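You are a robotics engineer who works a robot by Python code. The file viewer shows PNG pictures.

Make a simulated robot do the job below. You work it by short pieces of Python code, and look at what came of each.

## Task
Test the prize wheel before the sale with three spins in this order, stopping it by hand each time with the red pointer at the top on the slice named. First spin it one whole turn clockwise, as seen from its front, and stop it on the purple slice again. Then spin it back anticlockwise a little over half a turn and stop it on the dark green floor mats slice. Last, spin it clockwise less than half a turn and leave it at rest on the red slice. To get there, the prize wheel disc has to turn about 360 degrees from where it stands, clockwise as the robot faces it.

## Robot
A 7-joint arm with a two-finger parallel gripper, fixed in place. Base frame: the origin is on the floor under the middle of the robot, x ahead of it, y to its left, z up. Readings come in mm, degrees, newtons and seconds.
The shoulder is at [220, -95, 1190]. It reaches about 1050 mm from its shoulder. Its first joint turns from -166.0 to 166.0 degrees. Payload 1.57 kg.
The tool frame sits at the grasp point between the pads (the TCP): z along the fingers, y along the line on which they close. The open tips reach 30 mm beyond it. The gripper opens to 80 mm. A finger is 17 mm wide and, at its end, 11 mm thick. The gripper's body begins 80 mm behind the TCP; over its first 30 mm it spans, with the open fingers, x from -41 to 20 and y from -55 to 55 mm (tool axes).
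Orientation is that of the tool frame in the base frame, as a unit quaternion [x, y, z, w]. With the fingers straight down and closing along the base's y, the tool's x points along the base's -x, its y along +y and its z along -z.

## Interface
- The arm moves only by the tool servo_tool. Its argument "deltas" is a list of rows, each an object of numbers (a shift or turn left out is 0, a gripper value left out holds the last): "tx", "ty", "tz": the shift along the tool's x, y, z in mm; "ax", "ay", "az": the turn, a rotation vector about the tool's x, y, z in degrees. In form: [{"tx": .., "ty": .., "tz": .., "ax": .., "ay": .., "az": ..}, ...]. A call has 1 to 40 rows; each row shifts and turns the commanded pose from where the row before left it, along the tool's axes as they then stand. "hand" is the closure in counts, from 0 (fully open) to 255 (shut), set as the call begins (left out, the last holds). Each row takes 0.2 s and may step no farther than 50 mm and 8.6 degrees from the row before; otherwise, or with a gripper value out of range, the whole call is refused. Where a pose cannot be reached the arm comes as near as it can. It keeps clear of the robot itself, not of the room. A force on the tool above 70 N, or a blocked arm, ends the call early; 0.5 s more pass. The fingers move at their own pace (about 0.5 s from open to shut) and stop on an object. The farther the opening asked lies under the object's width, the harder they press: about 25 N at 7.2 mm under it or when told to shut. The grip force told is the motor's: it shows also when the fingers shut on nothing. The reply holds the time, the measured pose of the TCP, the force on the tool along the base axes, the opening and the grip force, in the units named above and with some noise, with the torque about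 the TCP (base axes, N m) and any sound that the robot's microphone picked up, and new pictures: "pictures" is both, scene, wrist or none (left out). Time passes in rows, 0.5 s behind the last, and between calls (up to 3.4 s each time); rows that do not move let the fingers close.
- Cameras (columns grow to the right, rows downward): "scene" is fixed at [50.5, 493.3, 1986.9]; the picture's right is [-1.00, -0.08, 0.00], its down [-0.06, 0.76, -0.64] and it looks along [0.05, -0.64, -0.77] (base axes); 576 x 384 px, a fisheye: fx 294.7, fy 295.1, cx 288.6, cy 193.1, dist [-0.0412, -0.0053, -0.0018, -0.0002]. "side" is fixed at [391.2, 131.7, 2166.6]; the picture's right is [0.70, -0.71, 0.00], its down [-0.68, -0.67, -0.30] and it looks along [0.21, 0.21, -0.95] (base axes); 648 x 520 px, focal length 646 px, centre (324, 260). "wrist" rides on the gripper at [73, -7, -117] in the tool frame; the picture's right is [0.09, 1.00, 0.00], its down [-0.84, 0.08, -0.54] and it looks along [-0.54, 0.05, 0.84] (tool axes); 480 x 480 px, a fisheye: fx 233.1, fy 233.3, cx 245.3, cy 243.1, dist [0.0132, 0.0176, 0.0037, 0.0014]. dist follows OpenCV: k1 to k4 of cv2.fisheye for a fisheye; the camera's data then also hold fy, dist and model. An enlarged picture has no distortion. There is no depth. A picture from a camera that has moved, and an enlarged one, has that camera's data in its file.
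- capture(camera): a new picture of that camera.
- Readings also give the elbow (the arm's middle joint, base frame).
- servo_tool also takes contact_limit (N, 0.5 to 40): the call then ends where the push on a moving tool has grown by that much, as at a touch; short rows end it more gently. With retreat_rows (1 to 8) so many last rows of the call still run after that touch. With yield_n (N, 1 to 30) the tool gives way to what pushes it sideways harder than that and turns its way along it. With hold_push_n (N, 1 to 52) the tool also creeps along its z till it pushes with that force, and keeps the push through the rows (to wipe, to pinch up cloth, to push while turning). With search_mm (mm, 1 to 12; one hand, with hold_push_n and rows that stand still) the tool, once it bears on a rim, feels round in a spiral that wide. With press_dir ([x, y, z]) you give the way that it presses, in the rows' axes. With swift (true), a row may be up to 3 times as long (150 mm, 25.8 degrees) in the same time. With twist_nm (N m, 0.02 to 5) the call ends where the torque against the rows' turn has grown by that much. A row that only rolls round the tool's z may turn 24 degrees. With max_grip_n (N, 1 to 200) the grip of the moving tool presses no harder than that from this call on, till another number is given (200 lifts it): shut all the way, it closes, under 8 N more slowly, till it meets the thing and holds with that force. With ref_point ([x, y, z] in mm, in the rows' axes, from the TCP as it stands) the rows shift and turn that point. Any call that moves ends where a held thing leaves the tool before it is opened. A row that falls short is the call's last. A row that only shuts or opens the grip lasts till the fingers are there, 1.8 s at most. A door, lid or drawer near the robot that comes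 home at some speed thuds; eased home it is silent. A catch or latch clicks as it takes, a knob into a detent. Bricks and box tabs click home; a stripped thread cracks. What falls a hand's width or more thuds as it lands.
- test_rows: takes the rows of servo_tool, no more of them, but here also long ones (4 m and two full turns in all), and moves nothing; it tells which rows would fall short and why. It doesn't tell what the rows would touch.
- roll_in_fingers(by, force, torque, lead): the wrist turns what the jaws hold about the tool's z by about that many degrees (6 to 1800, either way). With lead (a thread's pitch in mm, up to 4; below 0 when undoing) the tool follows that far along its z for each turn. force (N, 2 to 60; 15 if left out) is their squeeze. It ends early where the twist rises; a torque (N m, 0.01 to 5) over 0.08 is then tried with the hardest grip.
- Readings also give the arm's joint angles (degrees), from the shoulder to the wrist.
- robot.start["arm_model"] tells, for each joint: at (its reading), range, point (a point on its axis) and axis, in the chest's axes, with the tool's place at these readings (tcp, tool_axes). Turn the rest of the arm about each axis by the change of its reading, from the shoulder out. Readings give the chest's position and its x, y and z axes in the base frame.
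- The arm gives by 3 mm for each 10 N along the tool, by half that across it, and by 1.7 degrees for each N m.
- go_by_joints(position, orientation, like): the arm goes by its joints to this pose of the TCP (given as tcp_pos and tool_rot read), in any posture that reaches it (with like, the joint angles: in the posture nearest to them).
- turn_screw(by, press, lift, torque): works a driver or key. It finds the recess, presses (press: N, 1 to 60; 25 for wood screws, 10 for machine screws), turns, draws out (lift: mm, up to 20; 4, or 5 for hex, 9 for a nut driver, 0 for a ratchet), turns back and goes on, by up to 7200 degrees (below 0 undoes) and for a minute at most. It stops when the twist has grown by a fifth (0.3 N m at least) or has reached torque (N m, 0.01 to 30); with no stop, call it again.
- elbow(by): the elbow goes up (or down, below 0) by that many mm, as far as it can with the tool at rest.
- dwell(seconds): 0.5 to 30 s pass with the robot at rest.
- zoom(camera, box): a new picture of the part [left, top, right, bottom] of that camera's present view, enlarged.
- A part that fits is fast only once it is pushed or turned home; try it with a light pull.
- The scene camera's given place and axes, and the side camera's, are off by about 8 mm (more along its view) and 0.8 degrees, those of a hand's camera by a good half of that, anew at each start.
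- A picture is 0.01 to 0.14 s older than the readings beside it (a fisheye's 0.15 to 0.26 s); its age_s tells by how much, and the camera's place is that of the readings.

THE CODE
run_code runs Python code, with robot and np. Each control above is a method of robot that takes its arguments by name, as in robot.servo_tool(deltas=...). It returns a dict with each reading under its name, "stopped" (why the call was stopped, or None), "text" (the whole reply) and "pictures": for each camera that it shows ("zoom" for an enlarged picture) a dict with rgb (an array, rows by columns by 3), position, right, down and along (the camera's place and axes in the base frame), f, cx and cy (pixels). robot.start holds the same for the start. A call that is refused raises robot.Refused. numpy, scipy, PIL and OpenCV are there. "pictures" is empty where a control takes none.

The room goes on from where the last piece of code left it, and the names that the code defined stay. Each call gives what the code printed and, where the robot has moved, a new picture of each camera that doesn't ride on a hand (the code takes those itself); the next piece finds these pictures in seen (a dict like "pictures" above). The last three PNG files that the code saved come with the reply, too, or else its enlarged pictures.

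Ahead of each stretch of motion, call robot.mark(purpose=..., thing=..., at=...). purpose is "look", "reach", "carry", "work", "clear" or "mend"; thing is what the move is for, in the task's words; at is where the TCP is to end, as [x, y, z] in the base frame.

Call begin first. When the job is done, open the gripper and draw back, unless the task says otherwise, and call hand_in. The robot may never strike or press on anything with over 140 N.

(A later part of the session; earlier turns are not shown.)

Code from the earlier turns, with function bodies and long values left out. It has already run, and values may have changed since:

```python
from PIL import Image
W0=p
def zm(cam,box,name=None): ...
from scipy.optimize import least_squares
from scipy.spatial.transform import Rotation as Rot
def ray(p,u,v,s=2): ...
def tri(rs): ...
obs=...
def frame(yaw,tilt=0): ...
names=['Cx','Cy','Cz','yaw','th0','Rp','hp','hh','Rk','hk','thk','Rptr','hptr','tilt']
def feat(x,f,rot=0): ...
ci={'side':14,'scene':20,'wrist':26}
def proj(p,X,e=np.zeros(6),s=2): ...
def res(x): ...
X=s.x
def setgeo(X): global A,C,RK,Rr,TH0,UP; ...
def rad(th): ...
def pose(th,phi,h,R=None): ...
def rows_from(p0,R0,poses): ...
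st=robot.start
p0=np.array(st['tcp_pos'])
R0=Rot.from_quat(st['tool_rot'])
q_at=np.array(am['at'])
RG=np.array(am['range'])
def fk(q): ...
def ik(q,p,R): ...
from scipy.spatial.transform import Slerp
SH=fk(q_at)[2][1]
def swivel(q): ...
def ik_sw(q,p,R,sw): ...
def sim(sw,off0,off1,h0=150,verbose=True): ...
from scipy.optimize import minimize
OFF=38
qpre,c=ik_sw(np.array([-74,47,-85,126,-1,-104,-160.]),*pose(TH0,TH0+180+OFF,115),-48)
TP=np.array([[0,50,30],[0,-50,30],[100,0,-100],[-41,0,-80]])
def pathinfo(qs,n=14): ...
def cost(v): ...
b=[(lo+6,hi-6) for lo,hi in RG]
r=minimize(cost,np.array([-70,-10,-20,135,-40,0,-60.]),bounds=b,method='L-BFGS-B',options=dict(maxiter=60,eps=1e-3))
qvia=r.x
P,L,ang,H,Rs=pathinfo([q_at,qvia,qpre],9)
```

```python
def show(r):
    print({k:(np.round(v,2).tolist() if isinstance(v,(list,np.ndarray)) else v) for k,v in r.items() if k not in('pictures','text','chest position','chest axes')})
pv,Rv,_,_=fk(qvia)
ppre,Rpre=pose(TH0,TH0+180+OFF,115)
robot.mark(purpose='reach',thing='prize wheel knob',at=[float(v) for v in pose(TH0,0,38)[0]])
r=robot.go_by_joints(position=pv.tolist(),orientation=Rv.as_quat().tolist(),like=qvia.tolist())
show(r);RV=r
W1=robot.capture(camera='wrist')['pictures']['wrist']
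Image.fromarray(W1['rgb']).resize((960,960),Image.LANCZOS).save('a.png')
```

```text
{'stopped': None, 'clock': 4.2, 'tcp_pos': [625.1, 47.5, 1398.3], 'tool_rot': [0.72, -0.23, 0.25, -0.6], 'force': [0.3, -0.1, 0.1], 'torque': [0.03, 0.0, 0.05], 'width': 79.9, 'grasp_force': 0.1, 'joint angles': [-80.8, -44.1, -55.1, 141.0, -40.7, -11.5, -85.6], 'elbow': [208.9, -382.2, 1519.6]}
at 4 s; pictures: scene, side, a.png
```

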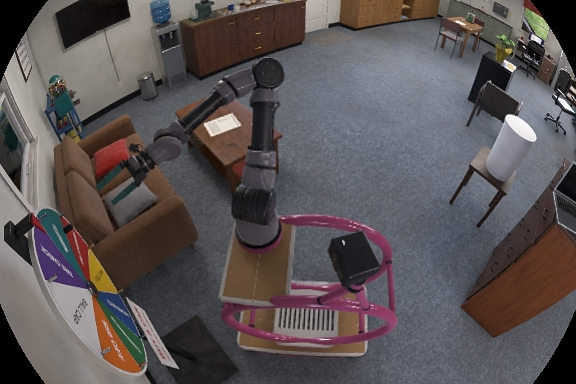

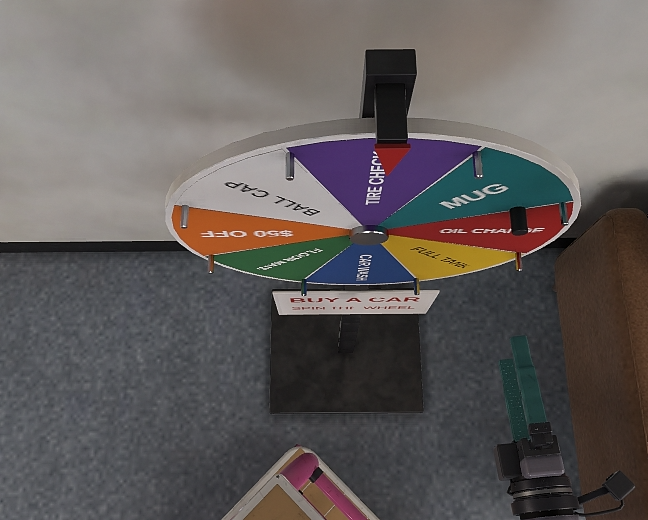

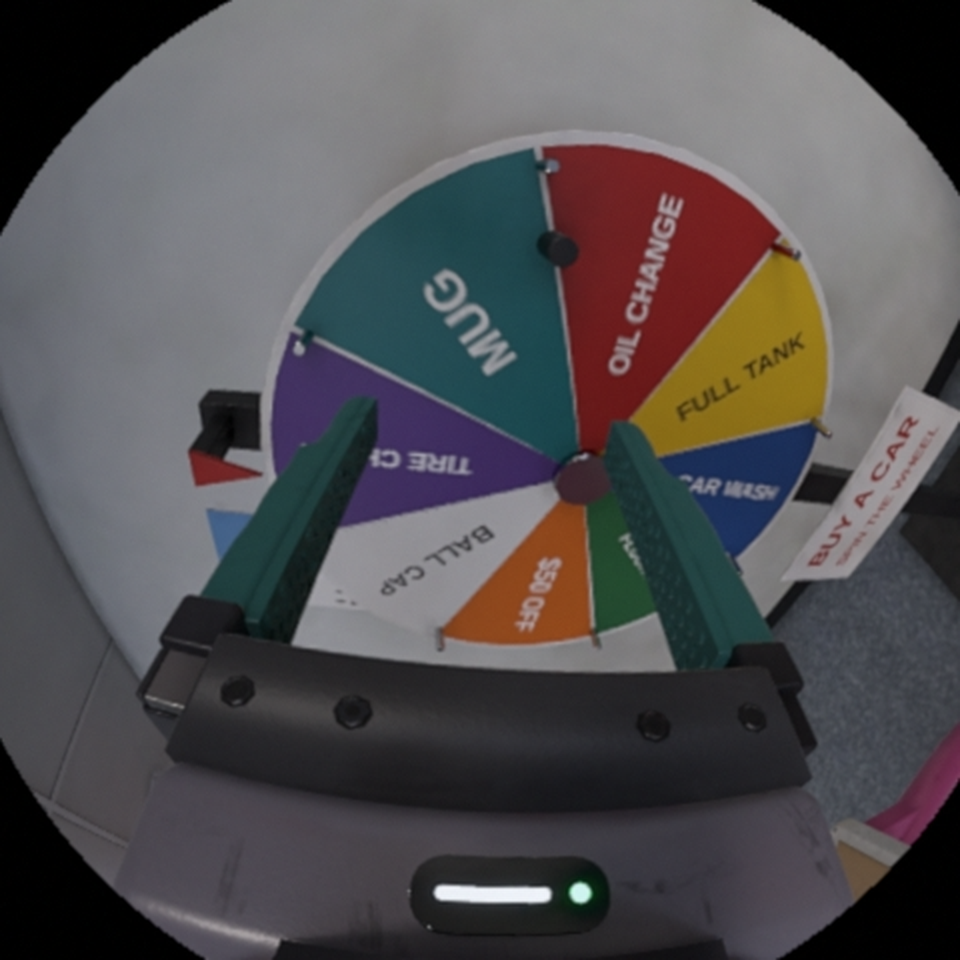

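```python
print(RV['tool_rot'])
WA=zm('wrist',[240,55,430,245],'a.png')
WB=zm('wrist',[90,140,230,280],'b.png')
WC=zm('wrist',[205,185,365,345],'c.png')
print(WA['position'],WB['position'],WC['position'],WA['along'],WB['along'])
```

```text
[0.719, -0.234, 0.254, -0.603]
wrist [240, 55, 430, 245] {'f': 357.8, 'cx': 10.8, 'cy': 476.1} (480, 480, 3)
wrist [90, 140, 230, 280] {'f': 623.5, 'cx': 520.9, 'cy': 354.6} (480, 480, 3)
wrist [205, 185, 365, 345] {'f': 608.6, 'cx': 113.7, 'cy': 168.8} (480, 480, 3)
[ 605.3  -88.1 1426.2] [ 605.3  -88.1 1426.2] [ 605.3  -88.1 1426.2] [ 0.1331  0.9681 -0.2126] [ 0.1331  0.9681 -0.2126]
at 4 s; pictures: a.png, b.png, c.png
```

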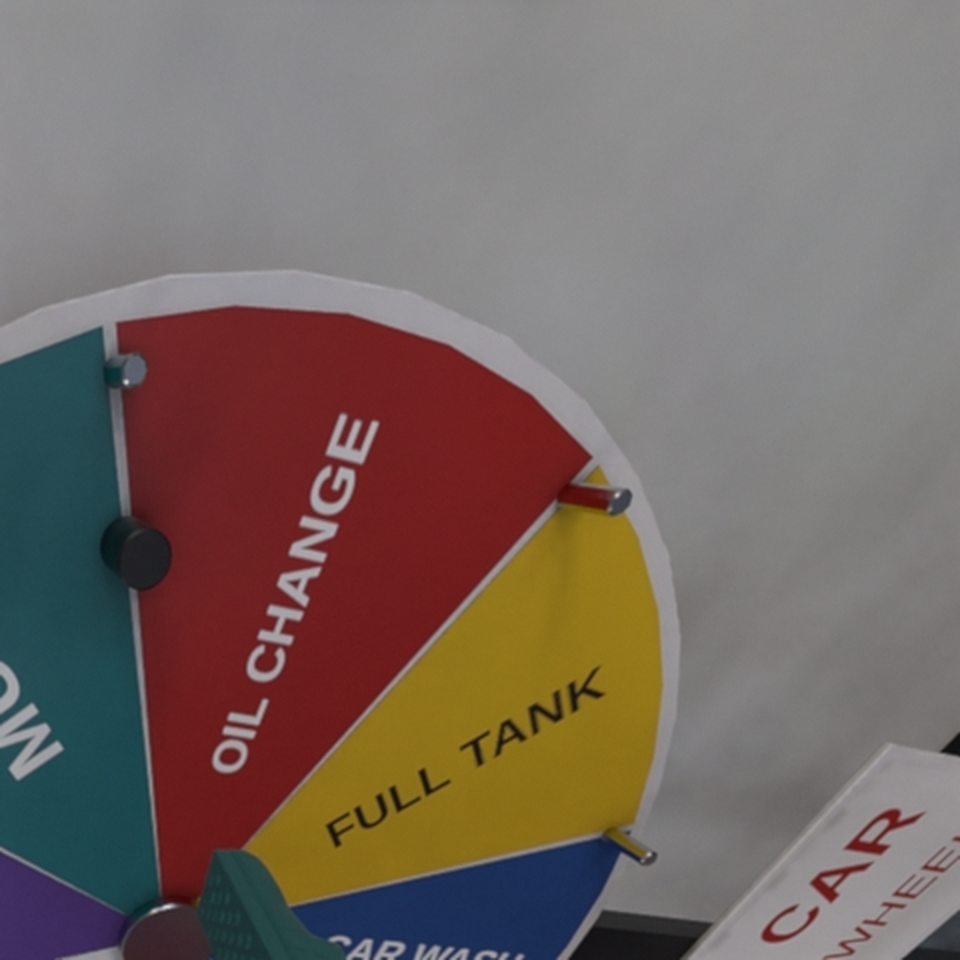

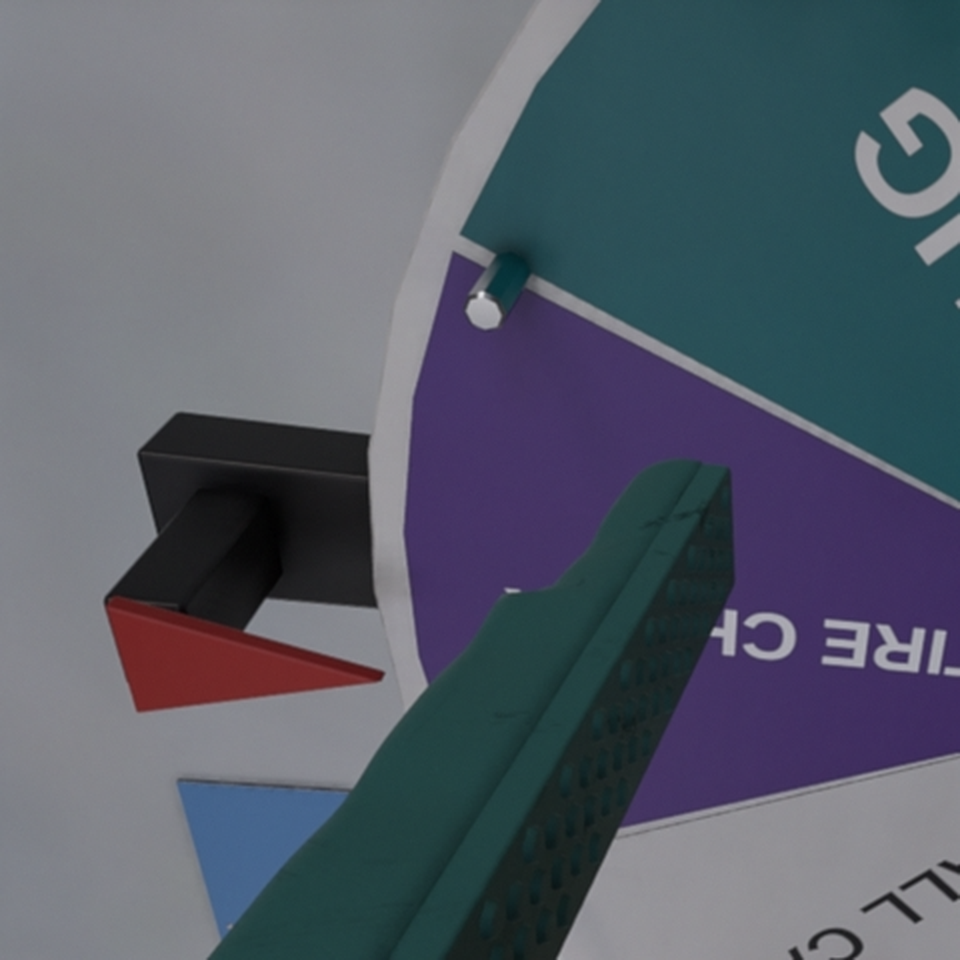

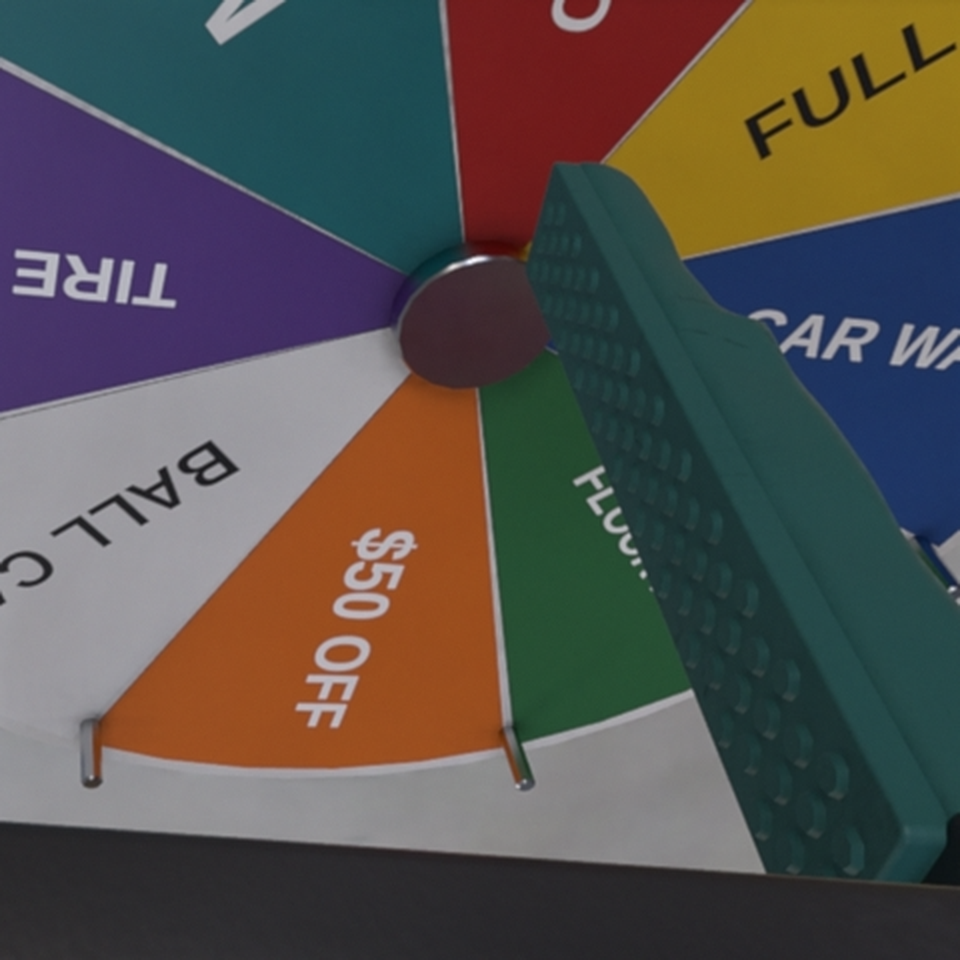

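```python
SF=zm('side',[460,320,580,416],'a.png')
CF=zm('scene',[85,155,145,215],'b.png')
pv=np.array(RV['tcp_pos']);Rv=Rot.from_quat(RV['tool_rot'])
for y in (-40,40):
  for x in (-8.5,8.5):
    P=pv+Rv.apply([x,y,30]);print(x,y,proj(SF,P,X[14:20]).round(),proj(CF,P,X[20:26]).round(),proj(WB,P).round(),proj(WC,P).round())
```

```text
side [460, 320, 580, 416] {'f': 3485.8, 'cx': -734.4, 'cy': -323.2} (520, 648, 3)
scene [85, 155, 145, 215] {'f': 1775.2, 'cx': 1528.3, 'cy': 349.0} (576, 576, 3)
-8.5 -40 [506. 192.] [316. 690.] [728. 609.] [-79. 239.]
8.5 -40 [667. 174.] [281. 641.] [722. 491.] [-84. 124.]
-8.5 40 [399. 412.] [574. 872.] [1314.  658.] [493. 287.]
8.5 40 [546. 396.] [540. 825.] [1341.  545.] [520. 178.]
at 4 s; pictures: a.png, b.png
```

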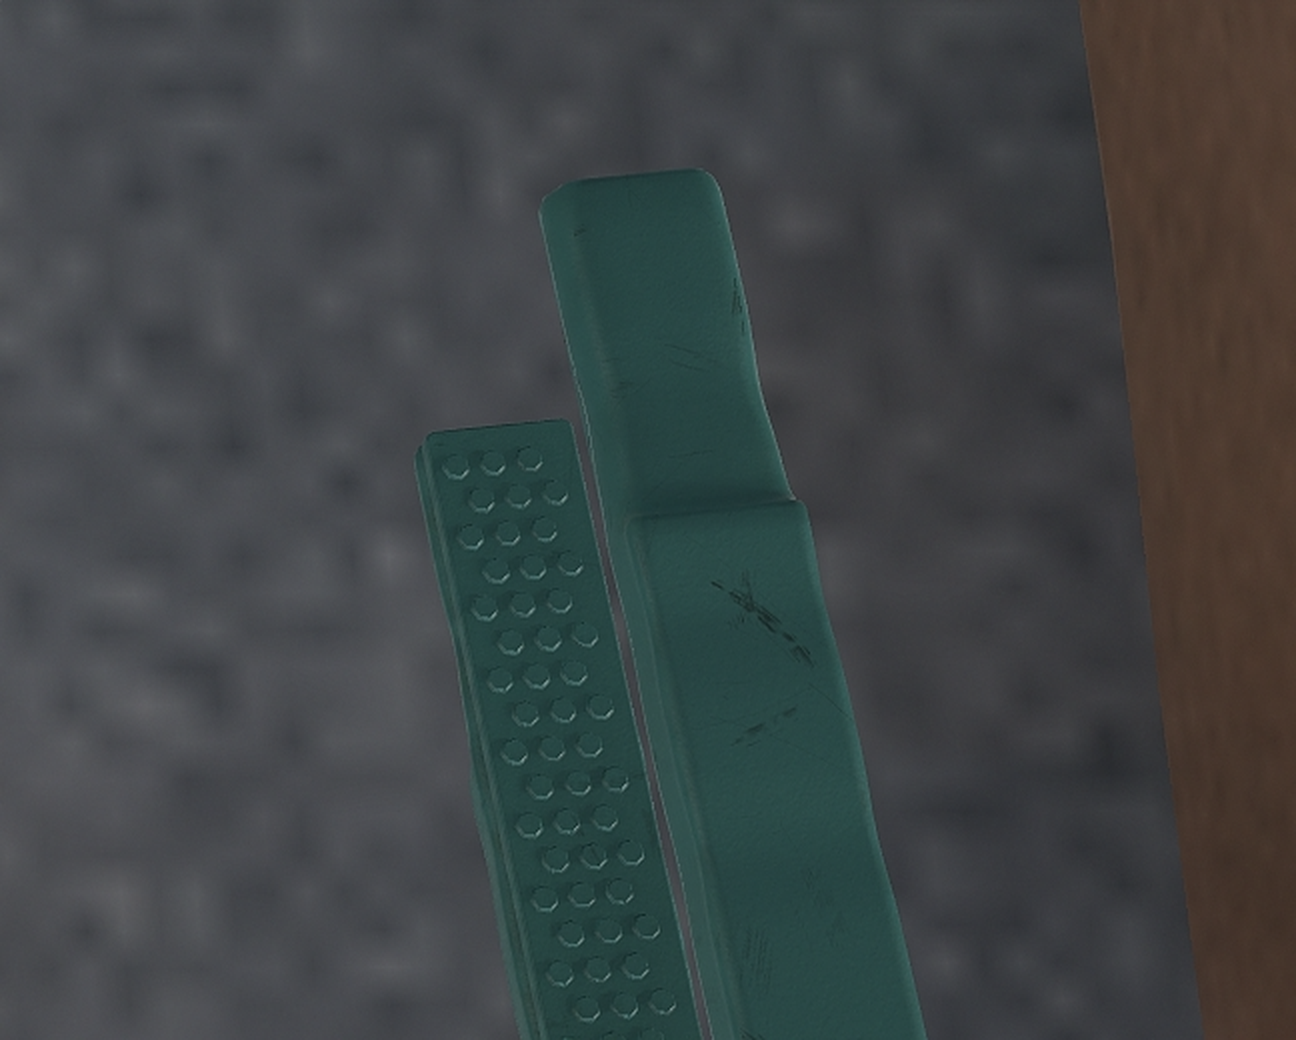

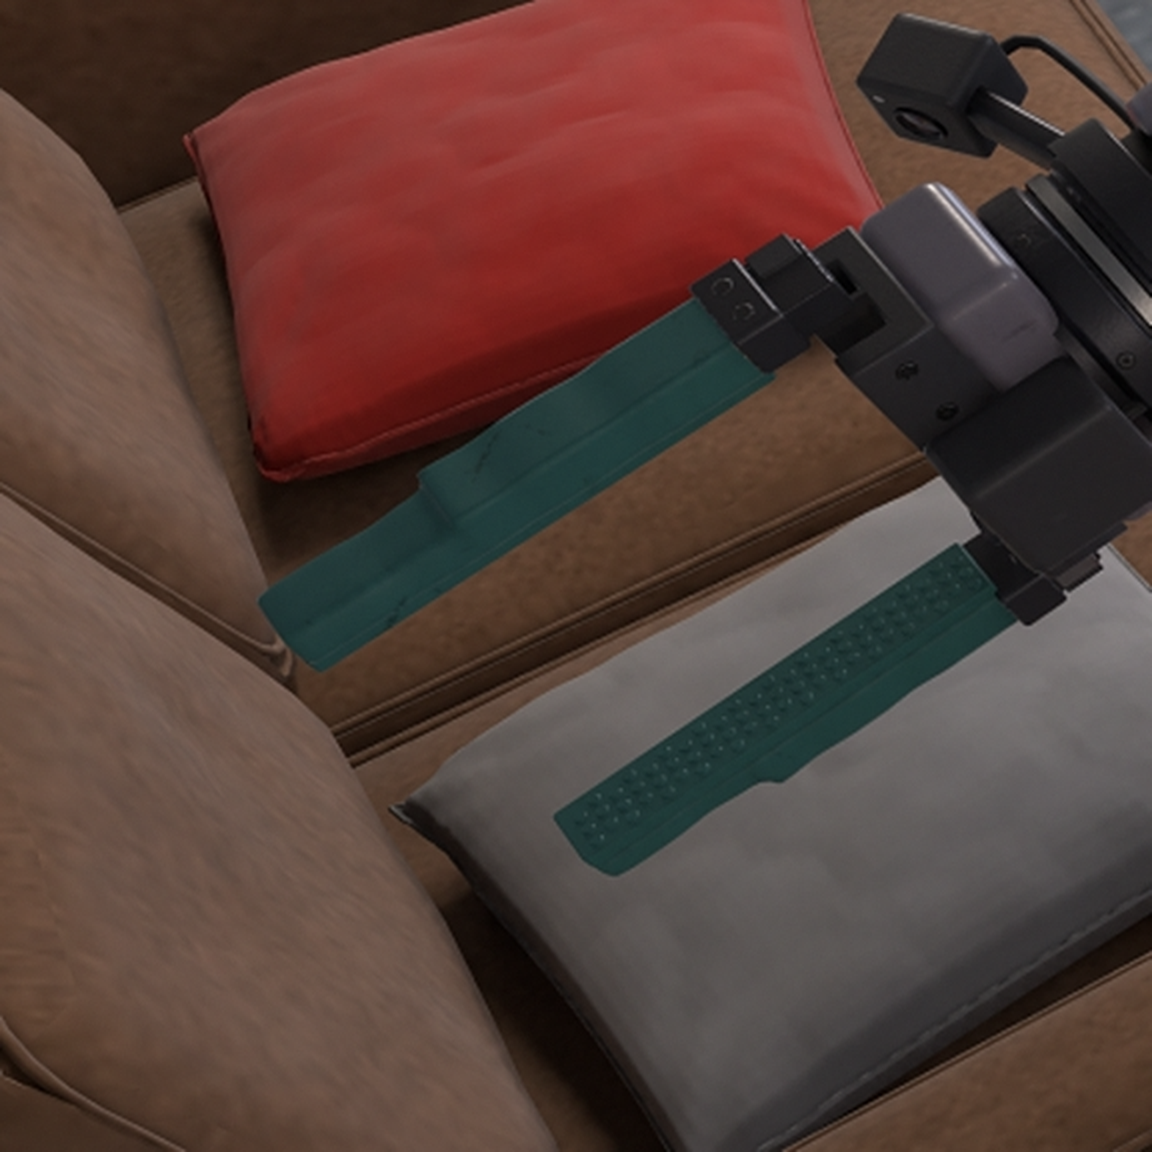

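```python
obs+=[('wrist',WA,134,371,('tip',1)),('wrist',WA,620,501,('tip',2)),('wrist',WA,650,857,('tip',3)),('wrist',WA,144,558,('ktop',0)),
('wrist',WA,568,493,('base',2)),('wrist',WA,611,836,('base',3)),
('wrist',WB,484,311,('tip',0)),('wrist',WB,513,271,('base',0)),('wrist',WB,381,681,('ptr',0)),
('wrist',WC,91,781,('tip',6)),('wrist',WC,526,785,('tip',5)),('wrist',WC,92,724,('base',6)),('wrist',WC,507,730,('base',5)),('wrist',WC,476,323,('hub',0))]
def fp(r,x,y): return ('fix',np.array(r['tcp_pos'])+Rot.from_quat(r['tool_rot']).apply([x,y,30]))
obs+=[('side',SF,425,433,fp(RV,-8.5,40)),('side',SF,571,418,fp(RV,8.5,40)),('side',SF,537,203,fp(RV,-8.5,-40)),
('scene',CF,552,816,fp(RV,8.5,40)),('scene',CF,586,861,fp(RV,-8.5,40)),('scene',CF,322,672,fp(RV,-8.5,-40)),
('wrist',WB,730,467,fp(RV,8.5,-40)),('wrist',WB,735,586,fp(RV,-8.5,-40)),('wrist',WC,555,162,fp(RV,8.5,40)),('wrist',WC,525,270,fp(RV,-8.5,40))]
_feat=feat
def feat(x,f,rot=0):
    if f[0]=='fix':return f[1]
    return _feat(x,f,rot)
def res(x):
    r=[]
    for c,p,u,v,f in obs:
        P=feat(x,f)
        sg=2.5 if 'base' in f[0] else 1.5
        if f[0]=='fix': sg=max(2.5,0.6*2*p['f']/np.dot(P-p['position'],p['along']))
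        r+=list((proj(p,P,x[ci[c]:ci[c]+6])-[u,v])/sg)
    for c,i in ci.items():
        k=0.55 if c=='wrist' else 1
        r+=list(x[i:i+3]/(np.array([5,5,8])*k))+list(x[i+3:i+6]/(0.5*k))
    r.append(x[13]/0.1)
    return np.array(r)
def fit():
    global X
    s=least_squares(res,X);X=s.x
    sd=np.sqrt(np.diag(np.linalg.inv(s.jac.T@s.jac)))
    print([(n,round(float(a),2),round(float(b),2)) for n,a,b in zip(names,X,sd)])
    print(X[14:].reshape(3,6).round(2),np.sqrt(np.mean(s.fun**2)),np.abs(s.fun).max())
    print('knob',feat(X,('ktop',0)));setgeo(X)
fit()
```

```text
[('Cx', 678.48, 0.41), ('Cy', 323.08, 0.73), ('Cz', 1249.36, 0.71), ('yaw', 45.08, 0.08), ('th0', 0.07, 0.05), ('Rp', 274.38, 0.83), ('hp', 29.31, 0.23), ('hh', 9.59, 0.38), ('Rk', 216.36, 0.71), ('hk', 33.5, 0.48), ('thk', 66.91, 0.16), ('Rptr', 284.07, 0.9), ('hptr', 42.25, 0.37), ('tilt', -0.06, 0.07)]
[[ 0.55 -0.9   8.98 -0.39  0.08 -0.13]
 [-6.15  0.97 13.95  0.7   0.39  0.24]
 [-2.47  2.48  5.42 -0.16  0.    0.57]] 0.6693493688929992 2.073673159332883
knob [ 795.88340698  158.81429737 1334.00248993]
at 4 s; pictures: none, as the robot has not moved
```

```python
TH0=X[4]+X[10]
ppre,Rpre=pose(TH0,TH0+180+OFF,110)
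qpre,c=ik_sw(qpre,ppre,Rpre,-48)
P,L,ang,H,Rs=pathinfo([np.array(RV['joint angles']),qpre],15);print(qpre.round(),H.round())
assert H.min()>70
r=robot.go_by_joints(position=ppre.tolist(),orientation=Rpre.as_quat().tolist(),like=qpre.tolist())
show(r);RP=r
W2=robot.capture(camera='wrist')['pictures']['wrist']
Image.fromarray(W2['rgb']).resize((960,960),Image.LANCZOS).save('a.png')
```

```text
[ -76.   44.  -91.  135.   -1. -115. -157.] [197. 179. 163. 148. 136. 125. 116. 108. 102.  97.  92.  88.  85.  82.  80.]
{'stopped': None, 'clock': 9.3, 'tcp_pos': [741.4, 104.5, 1334.9], 'tool_rot': [0.35, 0.61, 0.68, 0.18], 'force': [-0.1, 0.2, -0.3], 'torque': [0.01, 0.02, 0.02], 'width': 79.9, 'grasp_force': 0.1, 'joint angles': [-76.2, 43.2, -91.4, 134.9, -1.8, -114.6, -157.1], 'elbow': [331.4, 182.1, 1506.7]}
at 9 s; pictures: scene, side, a.png
```

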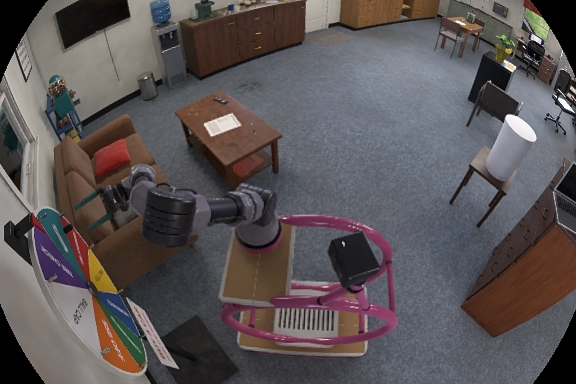

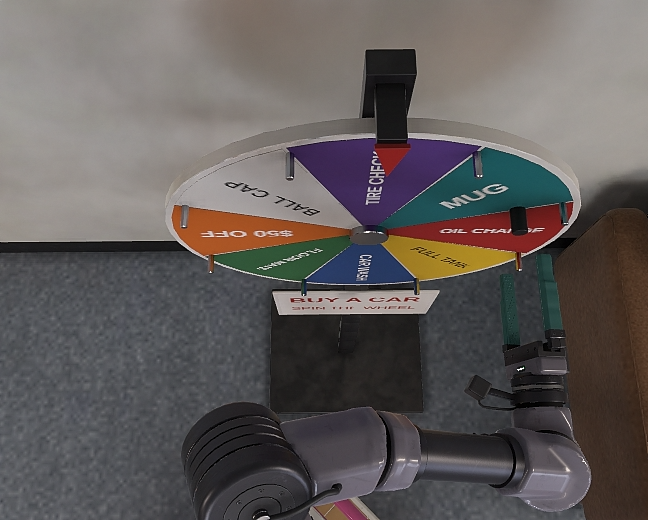

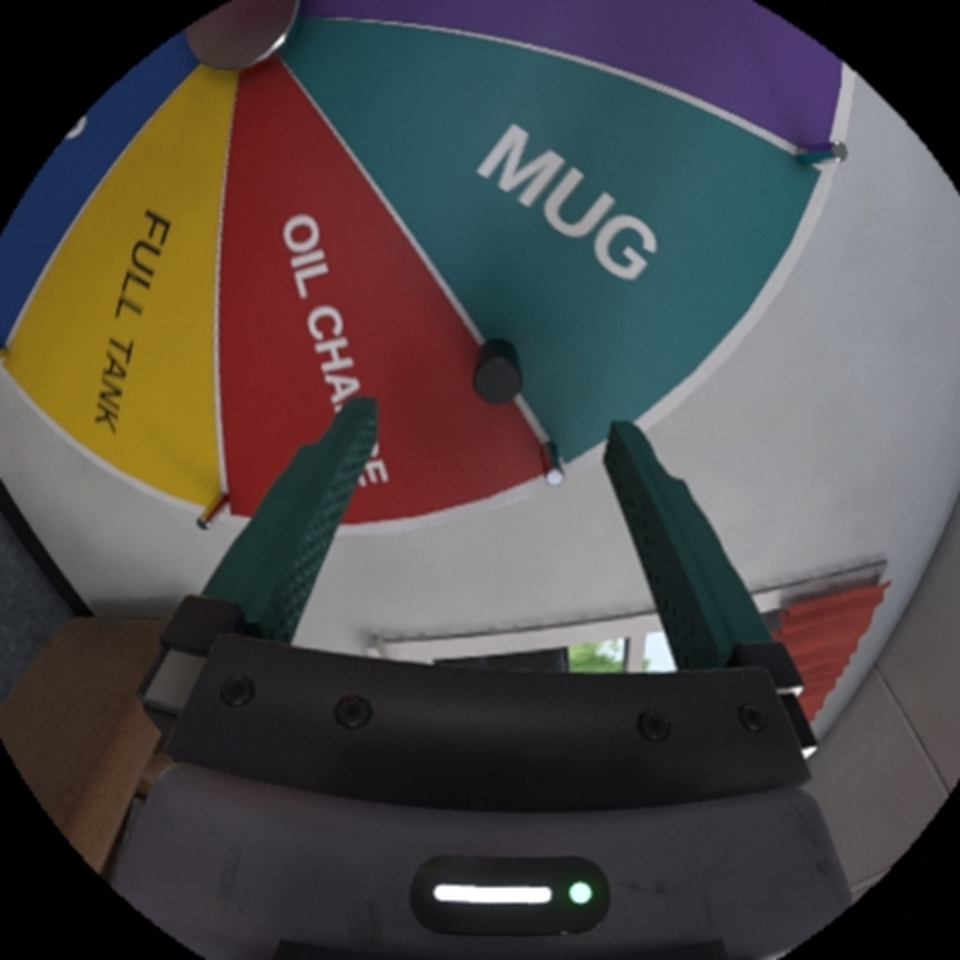

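```python
from PIL import ImageDraw
def overlay(p,cam,name,rot=0,extra=[]):
    im=Image.fromarray(p['rgb']).resize((p['rgb'].shape[1]*2,p['rgb'].shape[0]*2),Image.LANCZOS);d=ImageDraw.Draw(im)
    for f in [('tip',k) for k in range(8)]+[('ktop',0),('hub',0),('ptr',0)]+extra:
        u,v=proj(p,feat(X,f,rot),X[ci[cam]:ci[cam]+6])
        d.line([u-6,v,u+6,v],fill=(0,255,0));d.line([u,v-6,u,v+6],fill=(0,255,0))
    im.save(name)
WD=zm('wrist',[175,130,325,280]);overlay(WD,'wrist','a.png',extra=[fp(RP,x,y) for x in(-8.5,8.5) for y in(-40,40)])
SG=zm('side',[440,185,600,313]);overlay(SG,'side','b.png',extra=[fp(RP,x,y) for x in(-8.5,8.5) for y in(-40,40)])
pc=np.array(RP['tcp_pos']);Rc=Rot.from_quat(RP['tool_rot'])
HG=38
for o1 in (38,25,10,50):
    ps=[pose(TH0,TH0+180+OFF,HG)]+[pose(TH0+d,TH0+d+180+OFF+(o1-OFF)*d/360,HG) for d in range(10,381,10)]
    print(o1,robot.test_rows(deltas=rows_from(pc,Rc,ps))['text'])
    seq=list(range(20,361,20))+list(np.linspace(360,135,12)[1:])+list(np.linspace(135,270,8)[1:])
    ps=[pose(TH0,TH0+180+OFF,HG)]+[pose(TH0+d,TH0+d+180+OFF+(o1-OFF)*d/360,HG) for d in seq]
    ps.append((ps[-1][0]-100*A,ps[-1][1]))
    print(o1,robot.test_rows(deltas=rows_from(pc,Rc,ps))['text'])
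```

```text
wrist [175, 130, 325, 280] {'f': 665.2, 'cx': 223.8, 'cy': 366.4} (480, 480, 3)
side [440, 185, 600, 313] {'f': 2614.3, 'cx': -469.8, 'cy': 304.6} (520, 648, 3)
38 every row is in reach
38 every row is in reach
25 every row is in reach
25 every row is in reach
10 every row is in reach
10 every row is in reach
50 every row is in reach
50 every row is in reach
at 9 s; pictures: scene, side, a.png, b.png
```

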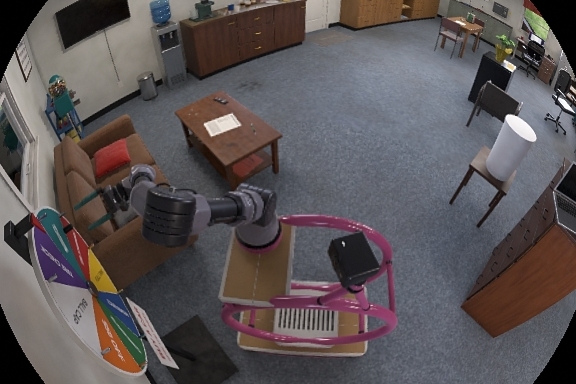

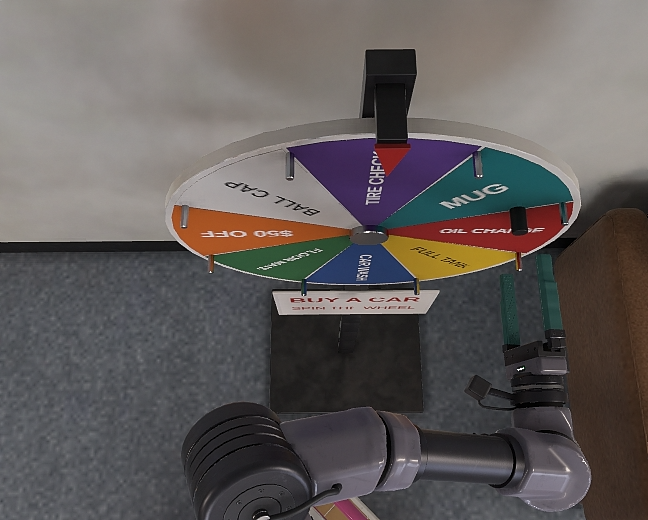

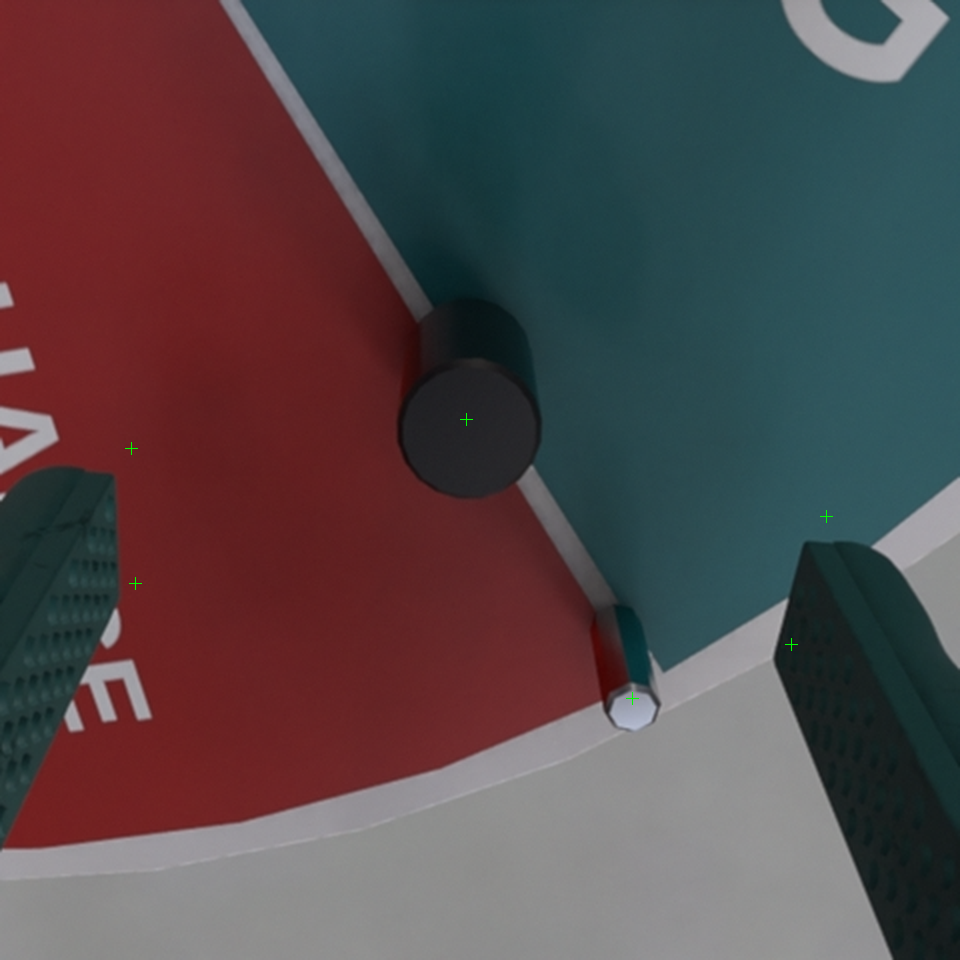

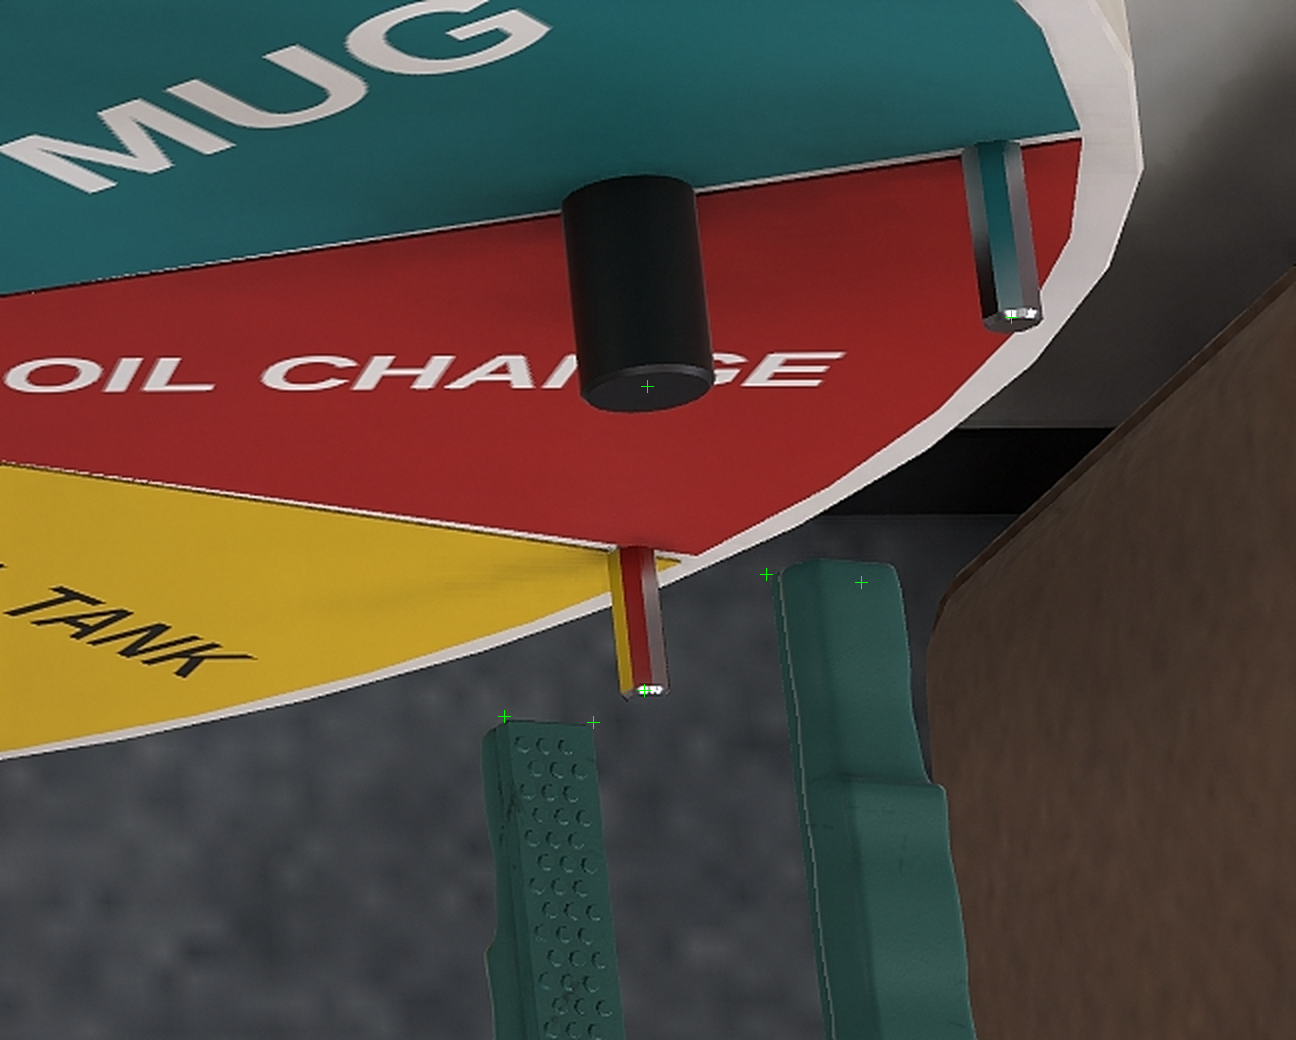

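```python
def mount(r,p):
    R=Rot.from_quat(r['tool_rot']);return R.inv().apply(p['position']-np.array(r['tcp_pos'])).round(1),R.inv().apply(np.array([p['right'],p['along']])).round(4).ravel()
print(mount(st,W0));print(mount(RV,W1));print(mount(RV,WA));print(mount(RP,W2));print(mount(RP,WD))
print(RP['tcp_pos'],ppre,RP['tool_rot'],Rpre.as_quat())
def camR(p):return Rot.from_matrix(np.array([p['right'],p['down'],p['along']]).T)
M_R=R0.inv()*camR(W0);M_t=R0.inv().apply(W0['position']-p0)
def tcp_of(p):
    R=camR(p)*M_R.inv();return {'tcp_pos':p['position']-R.apply(M_t),'tool_rot':R.as_quat()}
print(tcp_of(WA),RV['tcp_pos']);print(tcp_of(WD))
WE=zm('wrist',[370,40,440,110]);overlay(WE,'wrist','a.png')
WF=zm('wrist',[70,220,140,290]);overlay(WF,'wrist','b.png')
```

```text
(array([  71.3,   -8. , -116.7]), array([ 0.0903,  0.9959, -0.0009, -0.5383,  0.0496,  0.8414]))
(array([  74.4,   -4.8, -118.3]), array([ 0.0935,  0.9956,  0.0035, -0.5387,  0.0477,  0.8412]))
(array([  74.4,   -4.8, -118.3]), array([ 0.0935,  0.9956,  0.0035, -0.5387,  0.0477,  0.8412]))
(array([  71.2,   -7. , -116.8]), array([ 0.093 ,  0.9956,  0.001 , -0.5405,  0.0497,  0.8399]))
(array([  71.2,   -7. , -116.8]), array([ 0.093 ,  0.9956,  0.001 , -0.5405,  0.0497,  0.8399]))
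[741.4, 104.5, 1334.9] [ 741.80315299  104.58592749 1333.96909221] [0.353, 0.613, 0.684, 0.18] [0.35302583 0.61267672 0.68310526 0.18266691]
{'tcp_pos': array([ 626.29536359,   43.83794703, 1395.89896302]), 'tool_rot': array([-0.71821215,  0.2321047 , -0.25524358,  0.60427595])} [625.1, 47.5, 1398.3]
{'tcp_pos': array([ 741.64957512,  103.885903  , 1335.74221086]), 'tool_rot': array([0.35314655, 0.61361788, 0.6825247 , 0.18144047])}
wrist [370, 40, 440, 110] {'f': 324.2, 'cx': -215.4, 'cy': 695.0} (480, 480, 3)
wrist [70, 220, 140, 290] {'f': 1072.2, 'cx': 998.3, 'cy': 171.4} (480, 480, 3)
at 9 s; pictures: a.png, b.png
```

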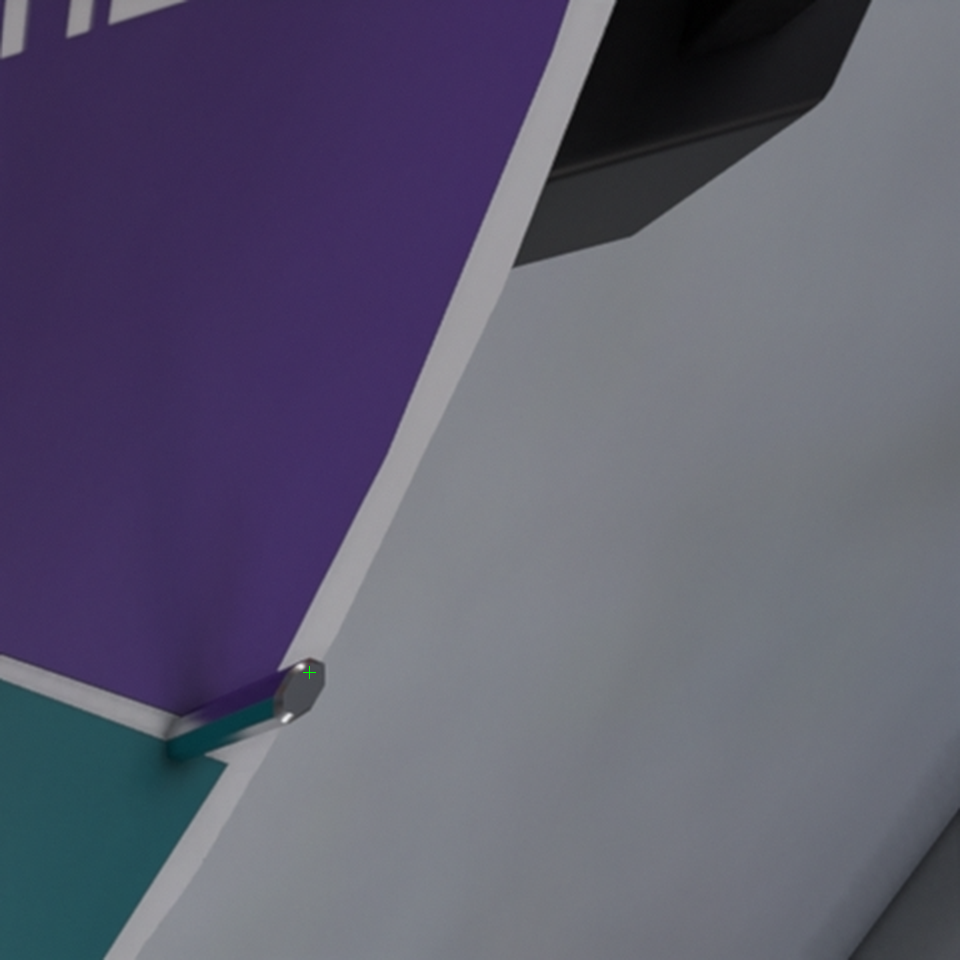

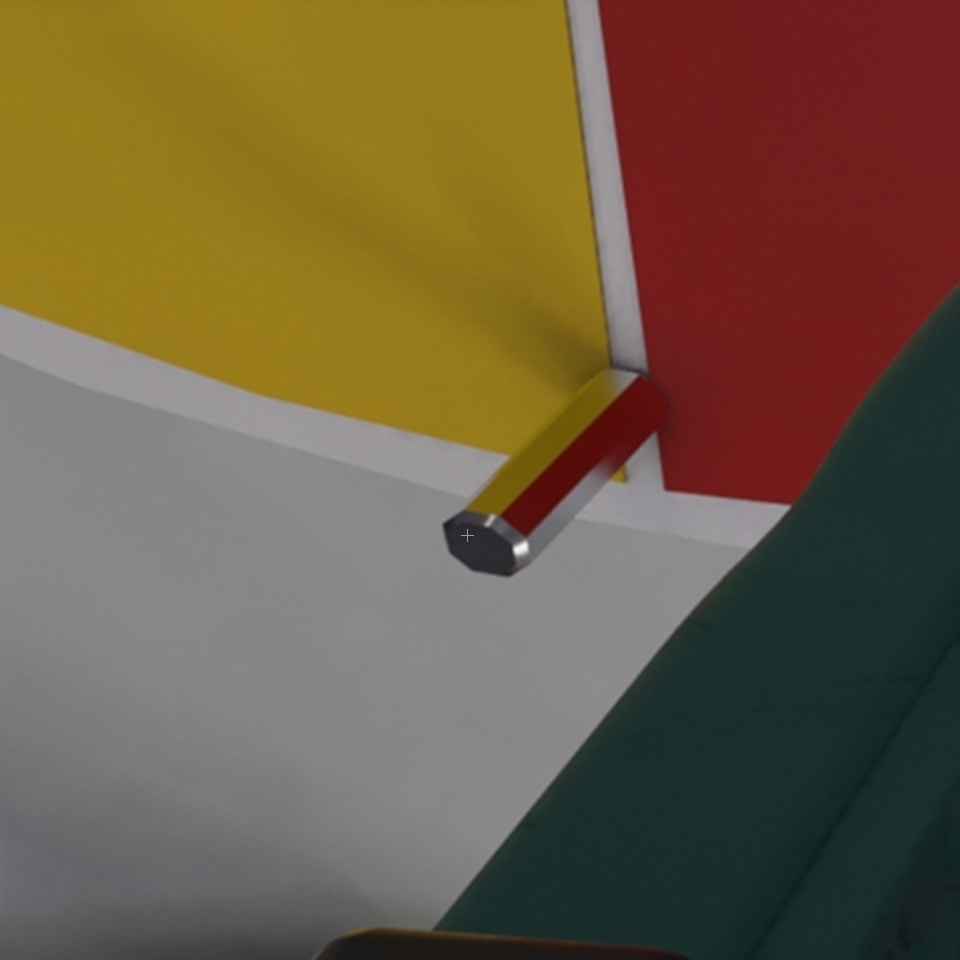

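```python
M_t=np.array([72.6,-7.2,-116.9])
TV=tcp_of(WA);TPp=tcp_of(WD)
obs=[o for o in obs if o[4][0]!='fix']
obs+=[('side',SF,425,433,fp(TV,-8.3,40)),('side',SF,571,418,fp(TV,8.3,40)),('side',SF,537,203,fp(TV,-8.3,-40)),
('scene',CF,552,816,fp(TV,8.3,40)),('scene',CF,586,861,fp(TV,-8.3,40)),('scene',CF,322,672,fp(TV,-8.3,-40)),
('wrist',WB,730,467,fp(TV,8.3,-40)),('wrist',WB,735,586,fp(TV,-8.3,-40)),('wrist',WC,555,162,fp(TV,8.3,40)),('wrist',WC,525,270,fp(TV,-8.3,40)),
('side',SG,505,720,fp(TPp,8.3,-40)),('side',SG,593,725,fp(TPp,-8.3,-40)),
('wrist',WD,469,429,('ktop',0)),('wrist',WD,632,709,('tip',1)),('wrist',WE,302,691,('tip',0)),('wrist',WF,481,547,('tip',2)),('wrist',WD,474,352,('kbase',0))]
fit()
print(TPp['tcp_pos'],Rc.inv().apply(feat(X,('ktop',0))-TPp['tcp_pos']))
```

```text
[('Cx', 678.79, 0.25), ('Cy', 322.16, 0.5), ('Cz', 1249.3, 0.33), ('yaw', 45.09, 0.06), ('th0', 0.05, 0.04), ('Rp', 275.22, 0.49), ('hp', 29.46, 0.22), ('hh', 9.56, 0.38), ('Rk', 216.59, 0.43), ('hk', 34.09, 0.4), ('thk', 66.57, 0.07), ('Rptr', 284.75, 0.53), ('hptr', 42.48, 0.35), ('tilt', 0.04, 0.05)]
[[ 1.16  1.61  6.   -0.5   0.07 -0.09]
 [-2.88 -0.27 13.71  0.78  0.47  0.13]
 [-1.06  2.41  3.18 -0.18  0.17  0.68]] 0.8932735844153092 3.4414133551031454
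knob [ 795.47951759  157.60802702 1335.22467995]
[ 742.53210043  103.28729059 1334.63189008] [ 0.68522333  0.43776915 75.85421292]
at 9 s; pictures: none, as the robot has not moved
```

```python
TH0=X[4]+X[10]
pg,Rg=pose(TH0,TH0+180+OFF,HG)
pc=(ppre+TPp['tcp_pos'])/2;Rc=Rpre
def line(pa,Ra,pb,Rb,n):
    sl=Slerp([0,1],Rot.concatenate([Ra,Rb]));us=(1-np.cos(np.pi*np.arange(1,n+1)/n))/2
    return [(pa+(pb-pa)*u,sl(min(u,1))) for u in us]
robot.mark(purpose='reach',thing='prize wheel knob',at=pg.tolist())
r=robot.servo_tool(deltas=rows_from(pc,Rc,line(pc,Rc,pg,Rg,6)),hand=120)
show(r);print(pg,Rg.inv().apply(np.array(r['tcp_pos'])-pg))
if r['stopped'] is None and np.linalg.norm(r['force'])<4 and np.linalg.norm(np.array(r['tcp_pos'])-pg)<3.5:
    r=robot.servo_tool(deltas=[{}],hand=255,max_grip_n=15,pictures='wrist')
    show(r);print(Rg.inv().apply(np.array(r['tcp_pos'])-pg))
RG_=r
WG=zm('wrist',[175,140,325,290]);overlay(WG,'wrist','a.png')
SH_=zm('side',[440,170,600,298]);overlay(SH_,'side','b.png')
```

```text
{'stopped': None, 'clock': 10.9, 'tcp_pos': [792.5, 155.5, 1336.0], 'tool_rot': [0.35, 0.62, 0.68, 0.18], 'force': [-0.4, -0.7, 0.2], 'torque': [-0.01, 0.01, -0.01], 'width': 41.9, 'grasp_force': 0.0, 'joint angles': [-75.4, 51.7, -89.5, 125.9, 2.6, -108.5, -152.3], 'elbow': [344.1, 223.3, 1458.7], "joints allow a turn about the tool's z of": [360.0, -110.0]}
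[ 792.76187377  154.88200497 1335.24824496] [0.79139689 0.5704631  0.25277301]
{'stopped': None, 'clock': 12.5, 'tcp_pos': [792.2, 155.2, 1336.2], 'tool_rot': [0.35, 0.61, 0.68, 0.18], 'force': [-0.7, -0.7, 0.6], 'mean force': [0.06, -0.1, 0.31], 'torque': [0.02, 0.0, -0.04], 'width': 21.9, 'grasp_force': 15.3, 'joint angles': [-75.4, 51.7, -89.5, 125.9, 2.7, -108.5, -152.4], 'elbow': [344.1, 223.3, 1458.7], "joints allow a turn about the tool's z of": [360.0, -110.0]}
[ 0.84251284  0.76382179 -0.17149055]
wrist [175, 140, 325, 290] {'f': 674.7, 'cx': 223.7, 'cy': 334.0} (480, 480, 3)
side [440, 170, 600, 298] {'f': 2614.3, 'cx': -469.8, 'cy': 365.3} (520, 648, 3)
at 13 s; pictures: scene, side, a.png, b.png
```

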